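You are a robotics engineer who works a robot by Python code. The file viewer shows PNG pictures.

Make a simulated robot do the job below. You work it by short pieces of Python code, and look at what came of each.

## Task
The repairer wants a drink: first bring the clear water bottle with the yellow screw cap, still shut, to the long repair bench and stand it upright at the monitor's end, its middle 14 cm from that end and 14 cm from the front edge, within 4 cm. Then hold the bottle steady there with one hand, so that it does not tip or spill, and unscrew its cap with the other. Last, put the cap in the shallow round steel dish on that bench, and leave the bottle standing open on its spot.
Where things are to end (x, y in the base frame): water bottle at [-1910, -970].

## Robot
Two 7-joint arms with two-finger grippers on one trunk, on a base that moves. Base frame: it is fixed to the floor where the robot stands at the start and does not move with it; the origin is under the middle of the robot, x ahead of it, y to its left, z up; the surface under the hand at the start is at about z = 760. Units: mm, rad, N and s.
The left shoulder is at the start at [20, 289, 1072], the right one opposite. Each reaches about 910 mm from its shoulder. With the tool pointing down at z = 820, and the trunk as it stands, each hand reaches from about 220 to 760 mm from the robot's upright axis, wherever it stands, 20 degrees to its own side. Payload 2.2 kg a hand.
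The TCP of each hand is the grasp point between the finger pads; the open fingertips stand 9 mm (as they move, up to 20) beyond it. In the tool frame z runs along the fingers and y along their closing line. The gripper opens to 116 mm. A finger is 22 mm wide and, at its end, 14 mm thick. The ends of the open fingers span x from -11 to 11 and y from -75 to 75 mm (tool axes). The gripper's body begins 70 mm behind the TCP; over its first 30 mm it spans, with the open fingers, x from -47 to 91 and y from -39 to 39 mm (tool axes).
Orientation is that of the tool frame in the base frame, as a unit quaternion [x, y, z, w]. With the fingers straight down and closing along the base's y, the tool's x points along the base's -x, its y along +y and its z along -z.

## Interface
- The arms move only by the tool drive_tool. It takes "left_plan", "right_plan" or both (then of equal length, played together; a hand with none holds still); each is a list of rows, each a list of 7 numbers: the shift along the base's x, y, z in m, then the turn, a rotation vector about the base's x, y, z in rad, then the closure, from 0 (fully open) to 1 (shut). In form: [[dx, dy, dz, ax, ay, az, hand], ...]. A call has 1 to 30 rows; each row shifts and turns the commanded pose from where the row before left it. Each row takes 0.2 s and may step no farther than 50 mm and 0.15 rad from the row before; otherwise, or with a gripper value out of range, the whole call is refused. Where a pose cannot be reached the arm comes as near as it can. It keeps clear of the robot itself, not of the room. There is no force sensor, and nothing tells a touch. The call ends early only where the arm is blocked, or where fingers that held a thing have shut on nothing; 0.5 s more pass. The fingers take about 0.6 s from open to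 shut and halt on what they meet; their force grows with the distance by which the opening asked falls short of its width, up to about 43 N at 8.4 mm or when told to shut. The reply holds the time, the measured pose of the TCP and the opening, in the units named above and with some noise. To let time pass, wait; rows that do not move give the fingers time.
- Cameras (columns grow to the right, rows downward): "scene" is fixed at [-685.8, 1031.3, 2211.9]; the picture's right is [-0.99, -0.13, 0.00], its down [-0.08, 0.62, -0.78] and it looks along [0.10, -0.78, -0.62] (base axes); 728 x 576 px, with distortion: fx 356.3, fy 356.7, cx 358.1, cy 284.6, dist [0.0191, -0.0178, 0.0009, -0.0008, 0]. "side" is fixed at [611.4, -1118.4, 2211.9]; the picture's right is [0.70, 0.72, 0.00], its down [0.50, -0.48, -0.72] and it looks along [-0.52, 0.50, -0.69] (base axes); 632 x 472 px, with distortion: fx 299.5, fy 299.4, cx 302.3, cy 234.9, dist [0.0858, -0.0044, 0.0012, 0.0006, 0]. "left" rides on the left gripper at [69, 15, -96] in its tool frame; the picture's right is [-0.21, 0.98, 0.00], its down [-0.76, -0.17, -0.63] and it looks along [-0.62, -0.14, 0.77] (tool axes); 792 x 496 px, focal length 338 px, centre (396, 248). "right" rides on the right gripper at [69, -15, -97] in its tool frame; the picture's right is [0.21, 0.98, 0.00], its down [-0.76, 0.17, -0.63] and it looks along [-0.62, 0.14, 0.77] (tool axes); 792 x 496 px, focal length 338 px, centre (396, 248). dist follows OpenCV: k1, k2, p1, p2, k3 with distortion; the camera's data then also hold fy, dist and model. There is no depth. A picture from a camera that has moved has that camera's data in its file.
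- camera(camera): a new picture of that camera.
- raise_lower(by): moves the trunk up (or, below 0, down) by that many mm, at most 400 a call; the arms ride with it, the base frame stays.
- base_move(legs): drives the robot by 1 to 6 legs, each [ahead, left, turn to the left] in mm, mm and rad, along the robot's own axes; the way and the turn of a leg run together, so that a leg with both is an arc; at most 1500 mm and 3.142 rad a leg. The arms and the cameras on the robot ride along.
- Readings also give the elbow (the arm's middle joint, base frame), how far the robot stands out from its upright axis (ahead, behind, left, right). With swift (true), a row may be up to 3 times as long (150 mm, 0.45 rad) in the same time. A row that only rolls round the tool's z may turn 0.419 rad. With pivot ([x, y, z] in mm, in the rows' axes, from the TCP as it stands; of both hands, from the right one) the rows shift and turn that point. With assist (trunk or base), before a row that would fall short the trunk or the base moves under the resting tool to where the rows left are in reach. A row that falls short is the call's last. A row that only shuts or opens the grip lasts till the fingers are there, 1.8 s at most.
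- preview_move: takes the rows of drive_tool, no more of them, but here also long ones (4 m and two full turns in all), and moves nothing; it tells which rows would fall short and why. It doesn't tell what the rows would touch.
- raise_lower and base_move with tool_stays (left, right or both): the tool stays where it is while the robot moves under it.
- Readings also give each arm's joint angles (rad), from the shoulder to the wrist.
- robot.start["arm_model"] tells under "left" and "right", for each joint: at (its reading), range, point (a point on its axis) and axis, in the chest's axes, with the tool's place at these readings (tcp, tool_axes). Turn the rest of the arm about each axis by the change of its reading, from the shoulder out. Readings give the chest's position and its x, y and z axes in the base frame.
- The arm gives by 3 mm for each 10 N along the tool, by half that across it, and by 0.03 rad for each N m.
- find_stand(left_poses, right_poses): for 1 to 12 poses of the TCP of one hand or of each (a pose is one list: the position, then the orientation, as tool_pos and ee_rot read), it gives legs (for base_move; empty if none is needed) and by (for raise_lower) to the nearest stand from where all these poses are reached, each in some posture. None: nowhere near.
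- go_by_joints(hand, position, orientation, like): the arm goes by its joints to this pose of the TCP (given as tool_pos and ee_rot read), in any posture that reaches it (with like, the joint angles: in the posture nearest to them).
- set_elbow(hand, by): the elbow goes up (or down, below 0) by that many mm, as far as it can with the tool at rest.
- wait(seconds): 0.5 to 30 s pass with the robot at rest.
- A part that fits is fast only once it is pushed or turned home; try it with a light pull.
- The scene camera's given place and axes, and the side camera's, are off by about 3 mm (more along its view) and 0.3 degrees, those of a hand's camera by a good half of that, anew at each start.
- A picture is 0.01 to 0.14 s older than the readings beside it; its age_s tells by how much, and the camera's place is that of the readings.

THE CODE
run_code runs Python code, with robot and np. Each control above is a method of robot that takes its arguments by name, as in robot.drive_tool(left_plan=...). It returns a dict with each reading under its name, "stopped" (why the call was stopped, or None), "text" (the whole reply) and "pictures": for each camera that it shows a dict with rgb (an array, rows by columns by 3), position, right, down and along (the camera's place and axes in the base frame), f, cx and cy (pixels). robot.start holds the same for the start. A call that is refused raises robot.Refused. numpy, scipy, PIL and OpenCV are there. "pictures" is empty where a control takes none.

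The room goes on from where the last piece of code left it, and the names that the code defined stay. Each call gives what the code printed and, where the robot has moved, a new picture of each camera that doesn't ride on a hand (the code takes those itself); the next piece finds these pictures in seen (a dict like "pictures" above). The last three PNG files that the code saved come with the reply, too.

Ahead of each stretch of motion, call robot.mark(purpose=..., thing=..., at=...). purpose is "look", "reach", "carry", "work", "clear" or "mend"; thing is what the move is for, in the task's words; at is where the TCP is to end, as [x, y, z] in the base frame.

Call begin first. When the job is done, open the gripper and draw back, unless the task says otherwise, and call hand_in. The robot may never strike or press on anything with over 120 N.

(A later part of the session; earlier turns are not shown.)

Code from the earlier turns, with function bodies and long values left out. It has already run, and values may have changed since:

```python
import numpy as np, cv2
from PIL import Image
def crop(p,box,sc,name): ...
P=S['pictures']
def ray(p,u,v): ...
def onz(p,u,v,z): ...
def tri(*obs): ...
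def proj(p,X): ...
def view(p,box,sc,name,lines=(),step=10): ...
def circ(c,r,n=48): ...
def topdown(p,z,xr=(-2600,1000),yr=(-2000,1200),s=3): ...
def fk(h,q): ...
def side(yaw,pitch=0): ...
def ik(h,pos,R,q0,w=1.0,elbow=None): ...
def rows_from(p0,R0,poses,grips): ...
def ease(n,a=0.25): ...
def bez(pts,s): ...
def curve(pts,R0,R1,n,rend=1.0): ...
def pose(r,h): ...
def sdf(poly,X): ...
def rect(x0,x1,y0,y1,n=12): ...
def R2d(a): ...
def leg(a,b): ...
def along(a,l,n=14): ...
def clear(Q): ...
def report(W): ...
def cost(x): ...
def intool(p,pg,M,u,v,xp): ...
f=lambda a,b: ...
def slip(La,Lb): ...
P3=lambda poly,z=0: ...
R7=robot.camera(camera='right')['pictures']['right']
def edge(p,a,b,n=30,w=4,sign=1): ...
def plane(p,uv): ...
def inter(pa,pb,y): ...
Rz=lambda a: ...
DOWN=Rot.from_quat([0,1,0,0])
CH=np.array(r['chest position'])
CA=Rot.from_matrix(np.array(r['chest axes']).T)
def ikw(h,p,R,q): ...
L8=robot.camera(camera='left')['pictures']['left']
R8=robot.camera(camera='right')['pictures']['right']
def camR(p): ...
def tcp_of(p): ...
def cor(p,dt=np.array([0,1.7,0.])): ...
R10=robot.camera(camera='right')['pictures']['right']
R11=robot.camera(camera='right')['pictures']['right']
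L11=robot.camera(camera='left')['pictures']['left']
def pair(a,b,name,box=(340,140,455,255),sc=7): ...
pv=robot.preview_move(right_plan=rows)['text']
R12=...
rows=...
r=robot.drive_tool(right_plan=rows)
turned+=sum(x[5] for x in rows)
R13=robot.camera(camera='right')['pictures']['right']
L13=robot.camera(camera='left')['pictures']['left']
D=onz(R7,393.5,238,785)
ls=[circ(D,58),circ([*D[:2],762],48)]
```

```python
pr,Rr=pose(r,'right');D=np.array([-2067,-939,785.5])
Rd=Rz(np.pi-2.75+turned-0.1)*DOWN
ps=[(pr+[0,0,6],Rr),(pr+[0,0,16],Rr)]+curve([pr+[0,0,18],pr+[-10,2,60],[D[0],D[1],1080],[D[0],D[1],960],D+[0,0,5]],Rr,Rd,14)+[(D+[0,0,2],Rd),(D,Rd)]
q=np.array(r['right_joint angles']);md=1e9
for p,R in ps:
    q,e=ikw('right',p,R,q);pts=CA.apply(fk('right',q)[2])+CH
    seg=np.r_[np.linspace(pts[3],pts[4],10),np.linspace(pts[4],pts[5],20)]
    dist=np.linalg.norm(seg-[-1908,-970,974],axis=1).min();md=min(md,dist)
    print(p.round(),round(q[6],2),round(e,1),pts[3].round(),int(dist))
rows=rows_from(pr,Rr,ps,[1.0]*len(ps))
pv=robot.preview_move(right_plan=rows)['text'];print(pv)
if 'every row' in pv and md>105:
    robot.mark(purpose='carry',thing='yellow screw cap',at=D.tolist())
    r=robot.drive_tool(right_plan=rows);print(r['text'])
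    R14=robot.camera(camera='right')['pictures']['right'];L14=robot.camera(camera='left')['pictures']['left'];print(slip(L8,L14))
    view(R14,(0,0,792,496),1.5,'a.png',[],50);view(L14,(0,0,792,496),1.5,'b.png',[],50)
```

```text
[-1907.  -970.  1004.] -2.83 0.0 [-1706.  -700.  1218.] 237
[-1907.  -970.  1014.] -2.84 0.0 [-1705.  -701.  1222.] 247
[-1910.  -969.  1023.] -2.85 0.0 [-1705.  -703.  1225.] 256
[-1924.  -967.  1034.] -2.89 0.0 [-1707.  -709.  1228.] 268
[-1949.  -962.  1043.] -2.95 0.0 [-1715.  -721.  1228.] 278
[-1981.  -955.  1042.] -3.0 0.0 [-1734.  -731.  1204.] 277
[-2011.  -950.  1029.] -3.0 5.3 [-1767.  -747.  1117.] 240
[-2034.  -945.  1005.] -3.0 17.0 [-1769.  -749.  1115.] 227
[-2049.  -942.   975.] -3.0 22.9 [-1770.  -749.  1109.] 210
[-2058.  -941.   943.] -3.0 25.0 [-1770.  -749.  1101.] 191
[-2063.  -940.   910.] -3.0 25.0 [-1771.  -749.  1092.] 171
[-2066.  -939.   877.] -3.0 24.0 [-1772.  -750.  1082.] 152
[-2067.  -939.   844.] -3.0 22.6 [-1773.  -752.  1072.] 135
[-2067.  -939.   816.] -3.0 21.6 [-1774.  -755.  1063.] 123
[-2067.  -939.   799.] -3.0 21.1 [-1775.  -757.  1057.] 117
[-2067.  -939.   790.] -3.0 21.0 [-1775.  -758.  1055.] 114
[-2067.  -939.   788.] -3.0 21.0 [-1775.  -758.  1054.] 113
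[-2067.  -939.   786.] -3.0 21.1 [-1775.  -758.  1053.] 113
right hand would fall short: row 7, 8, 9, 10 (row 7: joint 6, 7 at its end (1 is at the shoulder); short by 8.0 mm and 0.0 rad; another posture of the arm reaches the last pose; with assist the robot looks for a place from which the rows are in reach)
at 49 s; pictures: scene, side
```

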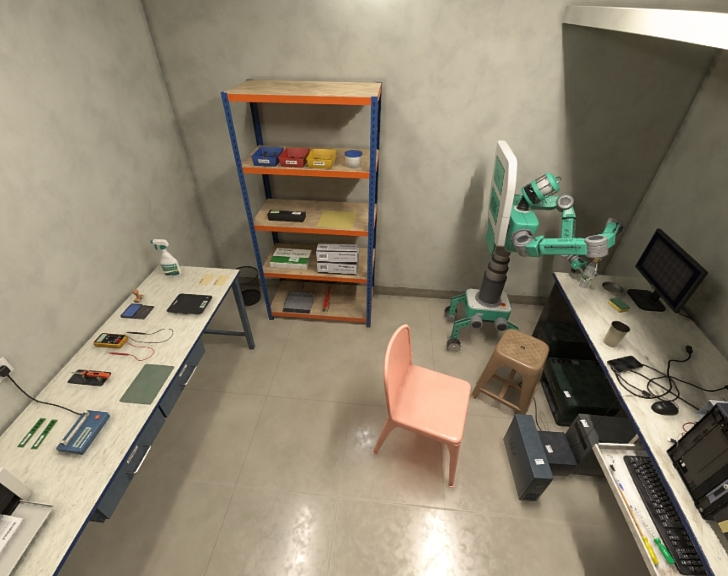

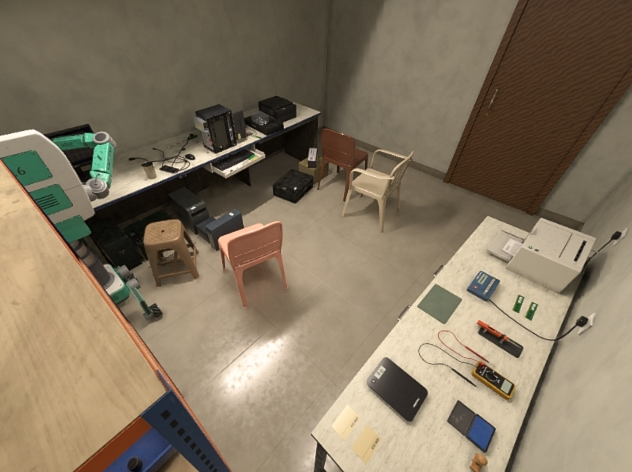

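```python
mon=tri((L8,652,91.5),(R7,337.5,327),(R11,552,371));print('monitor logo',mon)
Rd=Rz(np.pi-2.75+turned-0.95)*DOWN
ps=[(pr+[0,0,6],Rr),(pr+[0,0,15],Rr)]+curve([pr+[0,0,17],pr+[-15,3,45],[D[0],D[1],1065],[D[0],D[1],960],D+[0,0,5]],Rr,Rd,14,.7)+[(D+[0,0,2],Rd),(D,Rd)]
q=np.array(r['right_joint angles']);md=1e9
for p,R in ps:
    q,e=ikw('right',p,R,q);pts=CA.apply(fk('right',q)[2])+CH
    seg=np.r_[np.linspace(pts[3],pts[4],10),np.linspace(pts[4],pts[5],20)]
    dist=np.linalg.norm(seg-[-1908,-970,974],axis=1).min();md=min(md,dist)
    print(p.round(),q[5:].round(2),round(e,1),pts[3].round(),int(dist))
rows=rows_from(pr,Rr,ps,[1.0]*len(ps))
pv=robot.preview_move(right_plan=rows)['text'];print(pv)
if 'every row' in pv and md>105 and mon[0][0]<-2205:
    robot.mark(purpose='carry',thing='yellow screw cap',at=D.tolist())
    r=robot.drive_tool(right_plan=rows);print(r['text'])
    R14=robot.camera(camera='right')['pictures']['right'];L14=robot.camera(camera='left')['pictures']['left'];print(slip(L8,L14))
    view(R14,(0,0,792,496),1.5,'a.png',[],50);view(L14,(0,0,792,496),1.5,'b.png',[],50)
```

```text
monitor logo (array([-2231.7,  -866.8,   871.1]), [0.4, 0.6, 0.8])
[-1907.  -970.  1004.] [-1.52 -2.83] 0.0 [-1706.  -700.  1218.] 237
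[-1907.  -970.  1013.] [-1.53 -2.84] 0.0 [-1705.  -701.  1222.] 246
[-1912.  -969.  1020.] [-1.55 -2.83] 0.0 [-1705.  -704.  1225.] 254
[-1927.  -966.  1028.] [-1.56 -2.81] 0.0 [-1709.  -710.  1227.] 262
[-1952.  -961.  1033.] [-1.57 -2.78] 0.0 [-1716.  -722.  1228.] 269
[-1984.  -955.  1031.] [-1.58 -2.75] 0.0 [-1728.  -737.  1224.] 272
[-2013.  -949.  1019.] [-1.57 -2.7 ] 0.0 [-1740.  -752.  1215.] 266
[-2035.  -945.   997.] [-1.54 -2.64] 0.0 [-1751.  -764.  1203.] 252
[-2050.  -942.   969.] [-1.5  -2.55] 0.0 [-1760.  -771.  1189.] 233
[-2059.  -941.   938.] [-1.45 -2.45] 0.0 [-1766.  -775.  1174.] 213
[-2063.  -940.   906.] [-1.39 -2.33] 0.0 [-1771.  -777.  1160.] 192
[-2066.  -939.   874.] [-1.35 -2.31] 0.0 [-1776.  -779.  1145.] 172
[-2067.  -939.   842.] [-1.3  -2.31] 0.0 [-1780.  -781.  1129.] 154
[-2067.  -939.   815.] [-1.26 -2.31] 0.0 [-1782.  -783.  1115.] 140
[-2067.  -939.   798.] [-1.24 -2.31] 0.0 [-1784.  -785.  1106.] 132
[-2067.  -939.   790.] [-1.23 -2.31] 0.0 [-1785.  -786.  1102.] 129
[-2067.  -939.   788.] [-1.22 -2.31] 0.0 [-1785.  -786.  1100.] 128
[-2067.  -939.   786.] [-1.22 -2.31] 0.0 [-1785.  -786.  1099.] 127
every row is in reach
time: 53.4
left_tool_pos: [-1911.7, -964.0, 858.0]
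left_ee_rot: [0.673, -0.386, -0.546, -0.316]
left_width: 53.8
left_joint angles: [1.831, -0.225, 0.794, 1.614, -0.424, 0.768, -0.536]
left_elbow: [-1779.3, -1379.8, 1141.3]
right_tool_pos: [-2067.5, -940.4, 785.5]
right_ee_rot: [0.118, 0.993, 0.0, -0.001]
right_width: 29.5
right_joint angles: [1.709, 0.405, 1.044, 1.1, -1.234, -1.215, -2.302]
right_elbow: [-1782.2, -786.0, 1100.9]
right joints allow a turn about the tool's z of: [6.283, -0.698]
trunk travel left (down, up): [-215.0, 275.0]
robot x, y, heading: [-1419.7, -1192.6, -3.141]
stands out: [746.0, 299.0, 355.0, 493.0]
chest position: [-1423.6, -1190.6, 1070.1]
chest axes: [[-1.0, -0.0017, -0.0045], [0.0017, -1.0, 0.0022], [-0.0045, 0.0022, 1.0]]
(1, 2, 0.97)
at 53 s; pictures: scene, side, a.png, b.png
```

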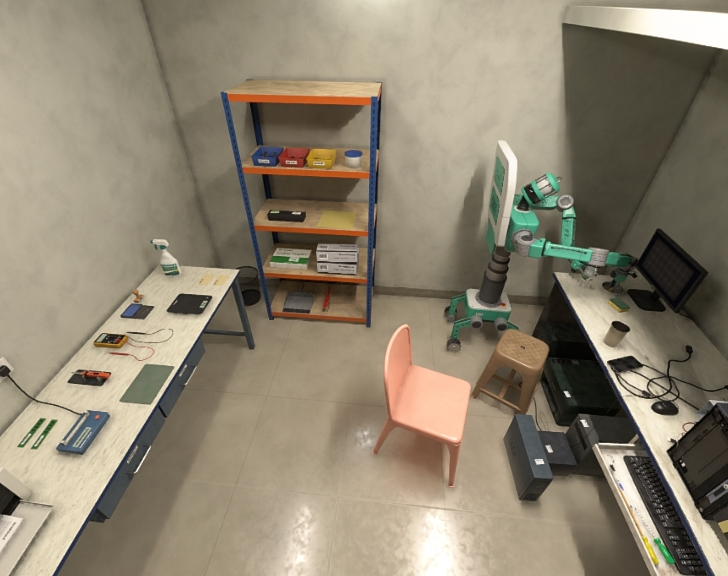

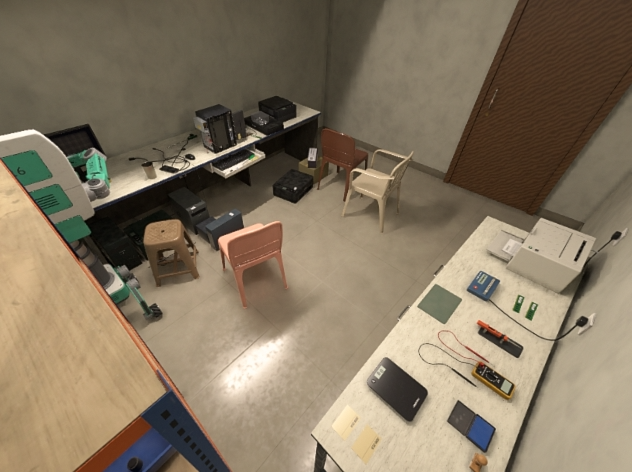

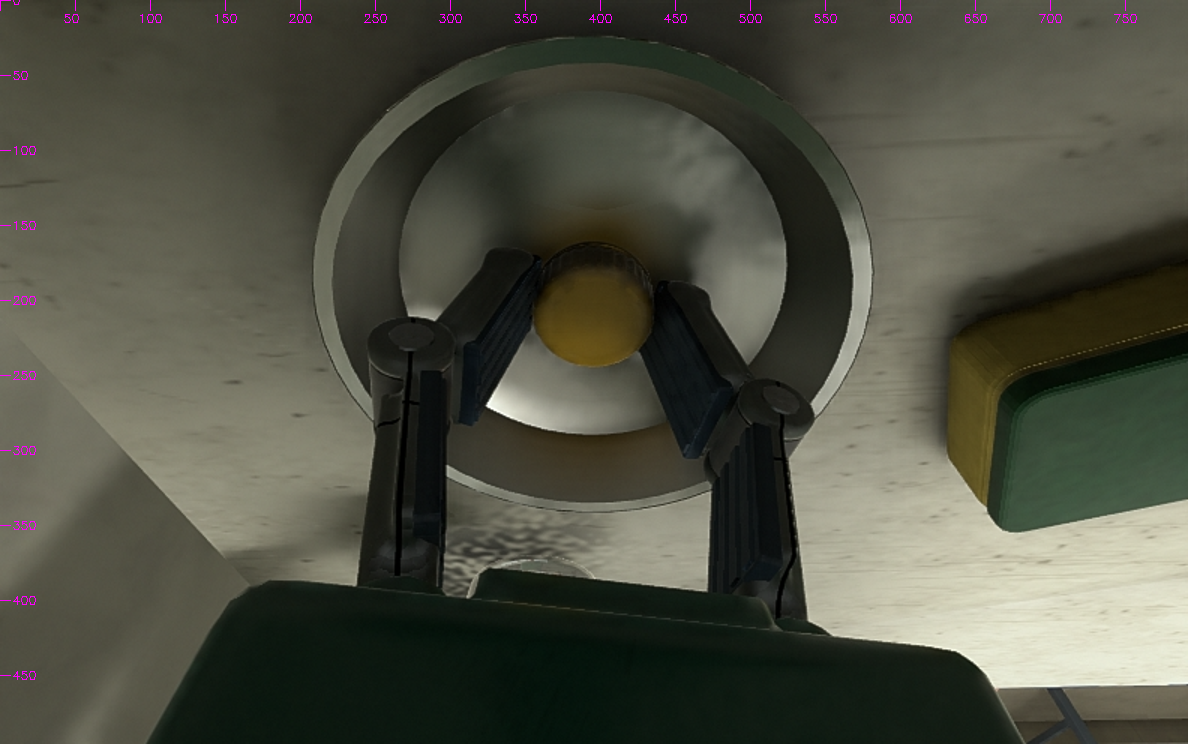

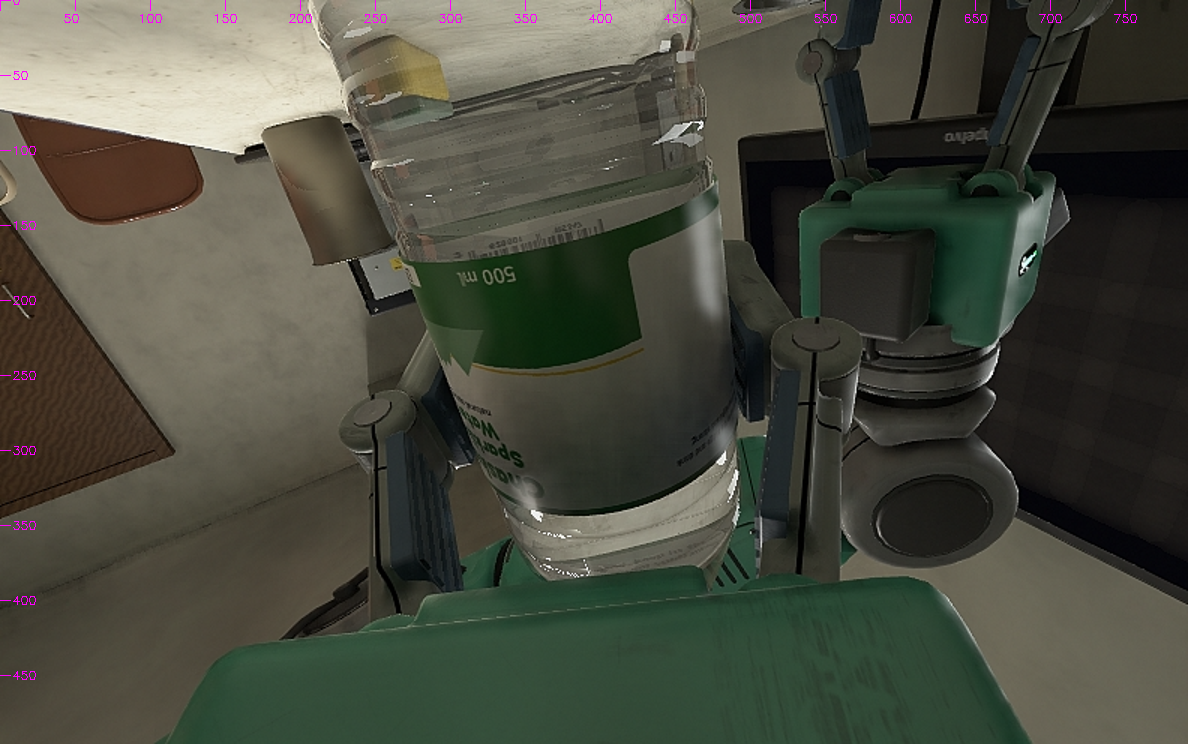

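```python
pl,Rl=pose(r,'left');pr,Rr=pose(r,'right')
EL=pl-Rl.apply([0,0,135])+[0,0,10];ER=np.array([-2055,-870,1020.])
n=10
psl=[(pl,Rl)]*2+curve([pl,EL],Rl,Rl,n);psr=[(pr,Rr)]*2+curve([pr,pr+[0,0,130],ER],Rr,Rr,n)
rl=rows_from(pl,Rl,psl,[.47,.15]+[0]*n);rr_=rows_from(pr,Rr,psr,[.68,.58,.58,.58,.58,.5,.35,.2,.05,0,0,0])
q,e=ikw('left',EL,Rl,np.array(r['left_joint angles']));el=CA.apply(fk('left',q)[2][3])+CH;print(el)
pv=robot.preview_move(left_plan=rl,right_plan=rr_)['text'];print(pv)
if 'every row' in pv and el[1]>-1500:
    robot.mark(purpose='clear',thing='water bottle and its yellow cap',at=ER.tolist())
    r=robot.drive_tool(left_plan=rl,right_plan=rr_);print(r['text'])
    R15=robot.camera(camera='right')['pictures']['right'];L15=robot.camera(camera='left')['pictures']['left']
    ls=[circ([-1910,-970,974],13),circ([-1910,-970,825],32)]
    view(R15,(0,0,792,496),1.8,'a.png',ls,50);view(L15,(0,0,792,496),1.5,'b.png',ls,50)
```

```text
[-1780.42150383 -1462.92136076  1200.43894461]
every row is in reach
time: 57.1
left_tool_pos: [-1846.0, -1078.4, 891.1]
left_ee_rot: [0.675, -0.388, -0.543, -0.313]
left_width: 114.5
left_joint angles: [2.004, 0.0, 0.74, 2.112, -0.443, 0.979, -0.595]
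left_elbow: [-1779.0, -1458.7, 1203.4]
right_tool_pos: [-2055.5, -869.4, 1019.4]
right_ee_rot: [0.118, 0.993, -0.001, 0.0]
right_width: 114.5
right_joint angles: [2.047, 0.527, 1.114, 1.082, -1.121, -1.59, -2.44]
right_elbow: [-1734.9, -746.8, 1211.8]
left joints allow a turn about the tool's z of: [0.873, -6.283]
right joints allow a turn about the tool's z of: [6.283, -0.524]
trunk travel left (down, up): [-215.0, 275.0]
robot x, y, heading: [-1419.7, -1192.6, -3.141]
stands out: [734.0, 300.0, 356.0, 531.0]
chest position: [-1423.8, -1190.8, 1070.4]
chest axes: [[-1.0, -0.0018, -0.0047], [0.0018, -1.0, 0.002], [-0.0047, 0.002, 1.0]]
at 57 s; pictures: scene, side, a.png, b.png
```

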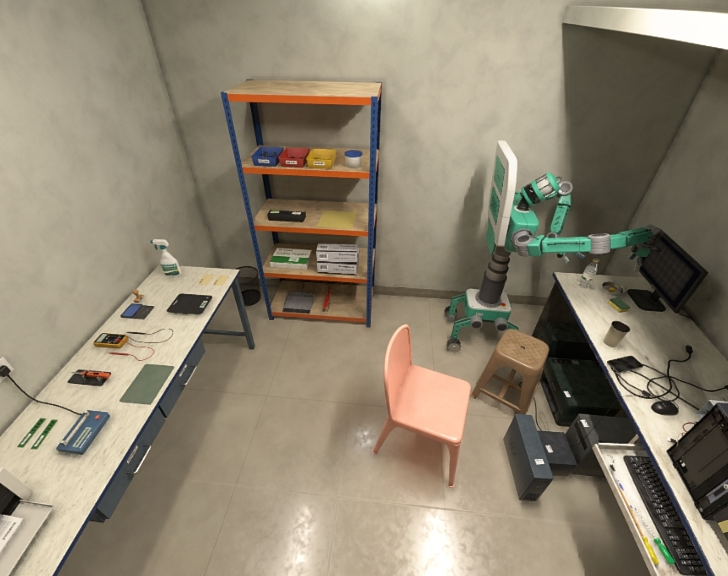

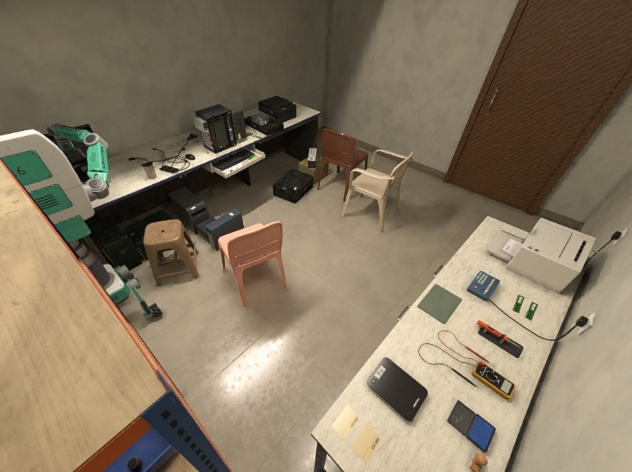

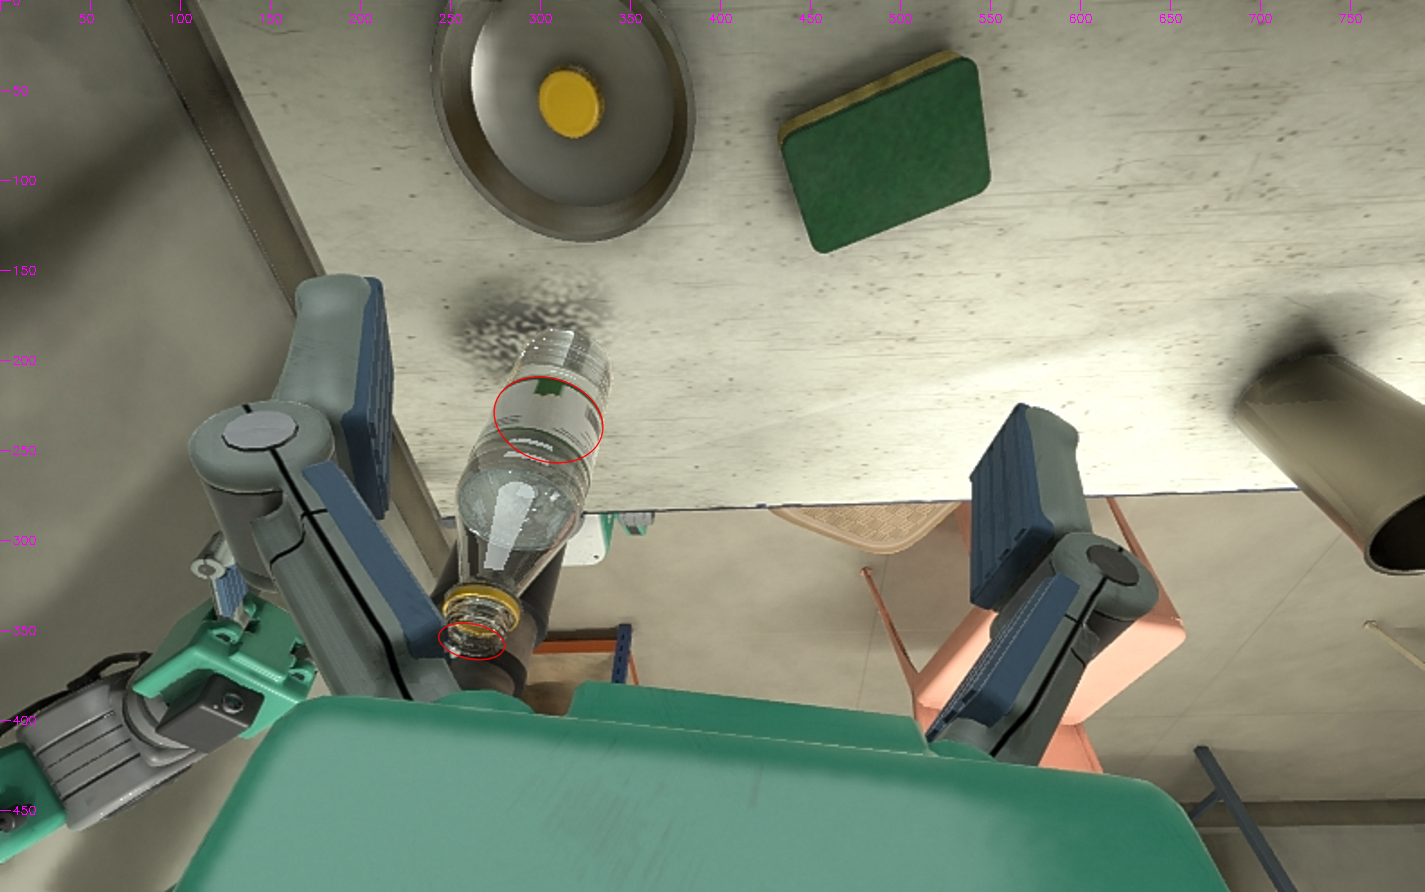

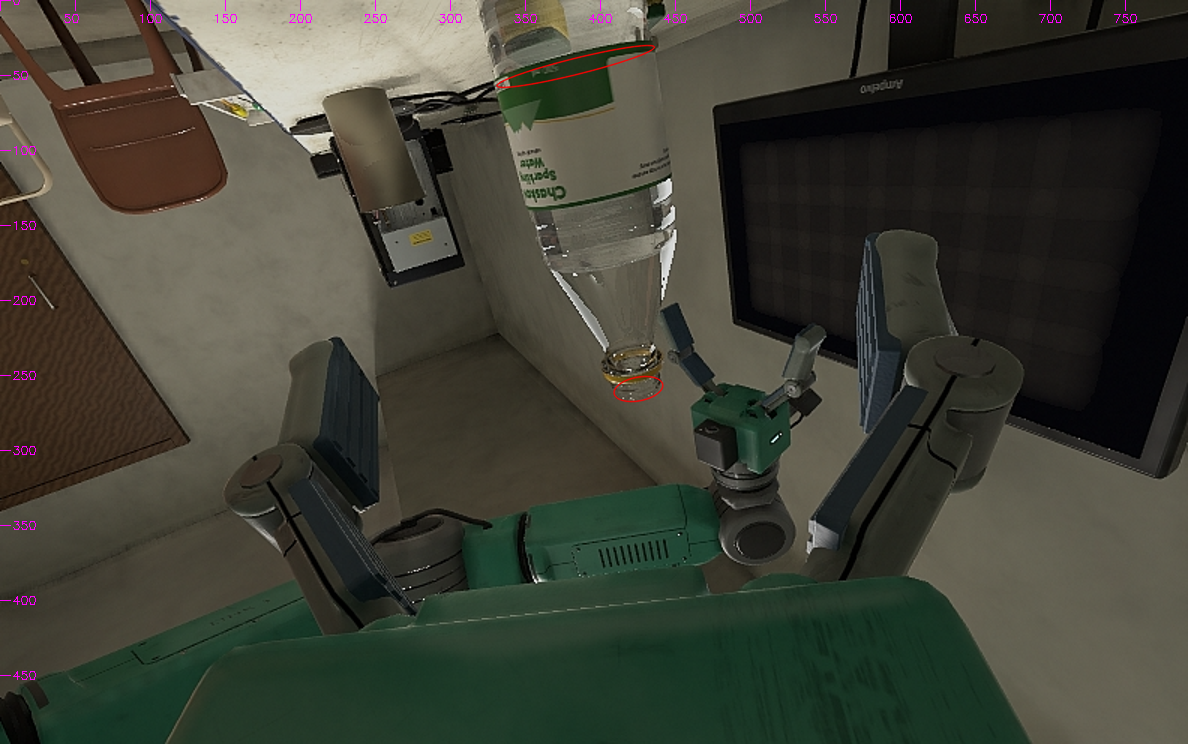

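```python
b,e=tri((R15,264,355.5),(L15,424,259));print('mouth',b,e)
def dline(a,c):
    t=(c-a)[:2];t/=np.linalg.norm(t);w=(b-a)[:2];return abs(t[0]*w[1]-t[1]*w[0])
print('front',dline(onz(R15,330,286,760),onz(R15,700,273,760)),'end',dline(onz(R15,111,0,760),onz(R15,245,286,760)))
a=P['scene']['rgb'].astype(float);c=seen['scene']['rgb'].astype(float);c*=a.mean()/c.mean()
Image.fromarray(np.clip(np.abs(a-c)*3,0,255).astype(np.uint8)).resize((1092,864)).save('a.png')
```

```text
mouth [-1909.9  -968.6   974.1] [0.7, 0.7]
front 145.78869364136614 end 136.09461186273887
at 57 s; pictures: a.png
```

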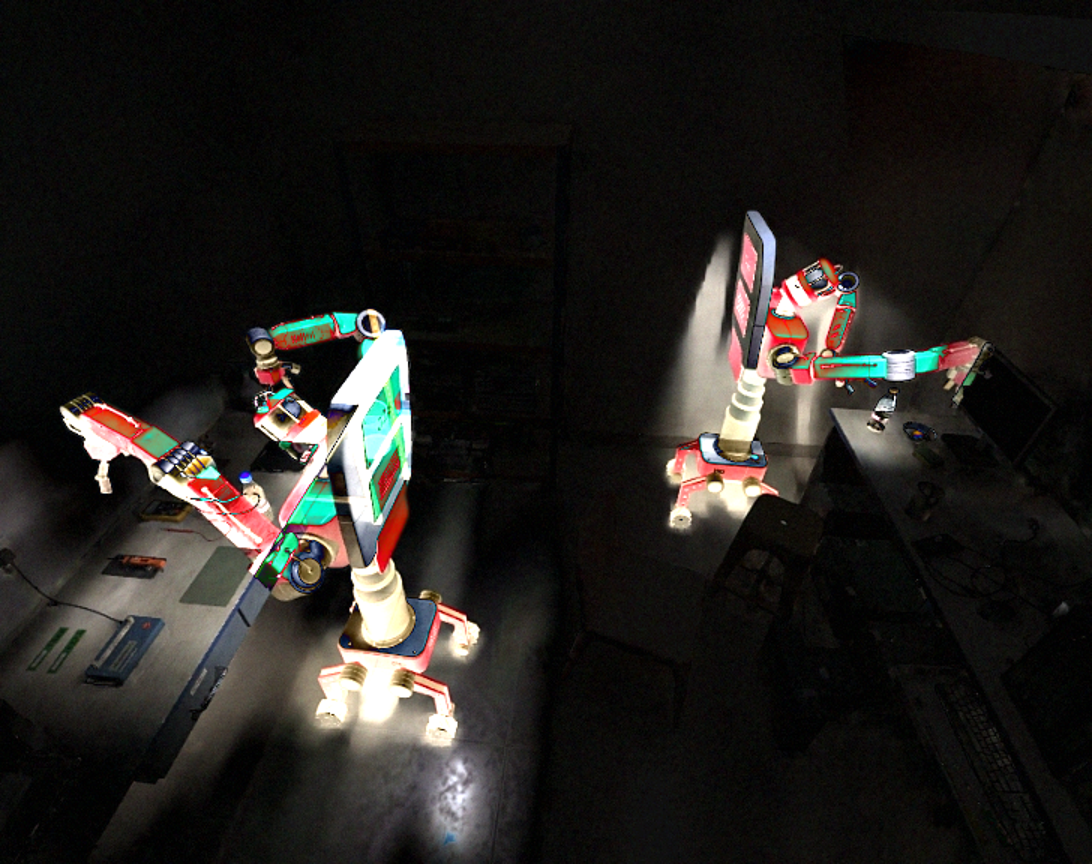

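Request:
hand_in()

```text
Handed in.
```

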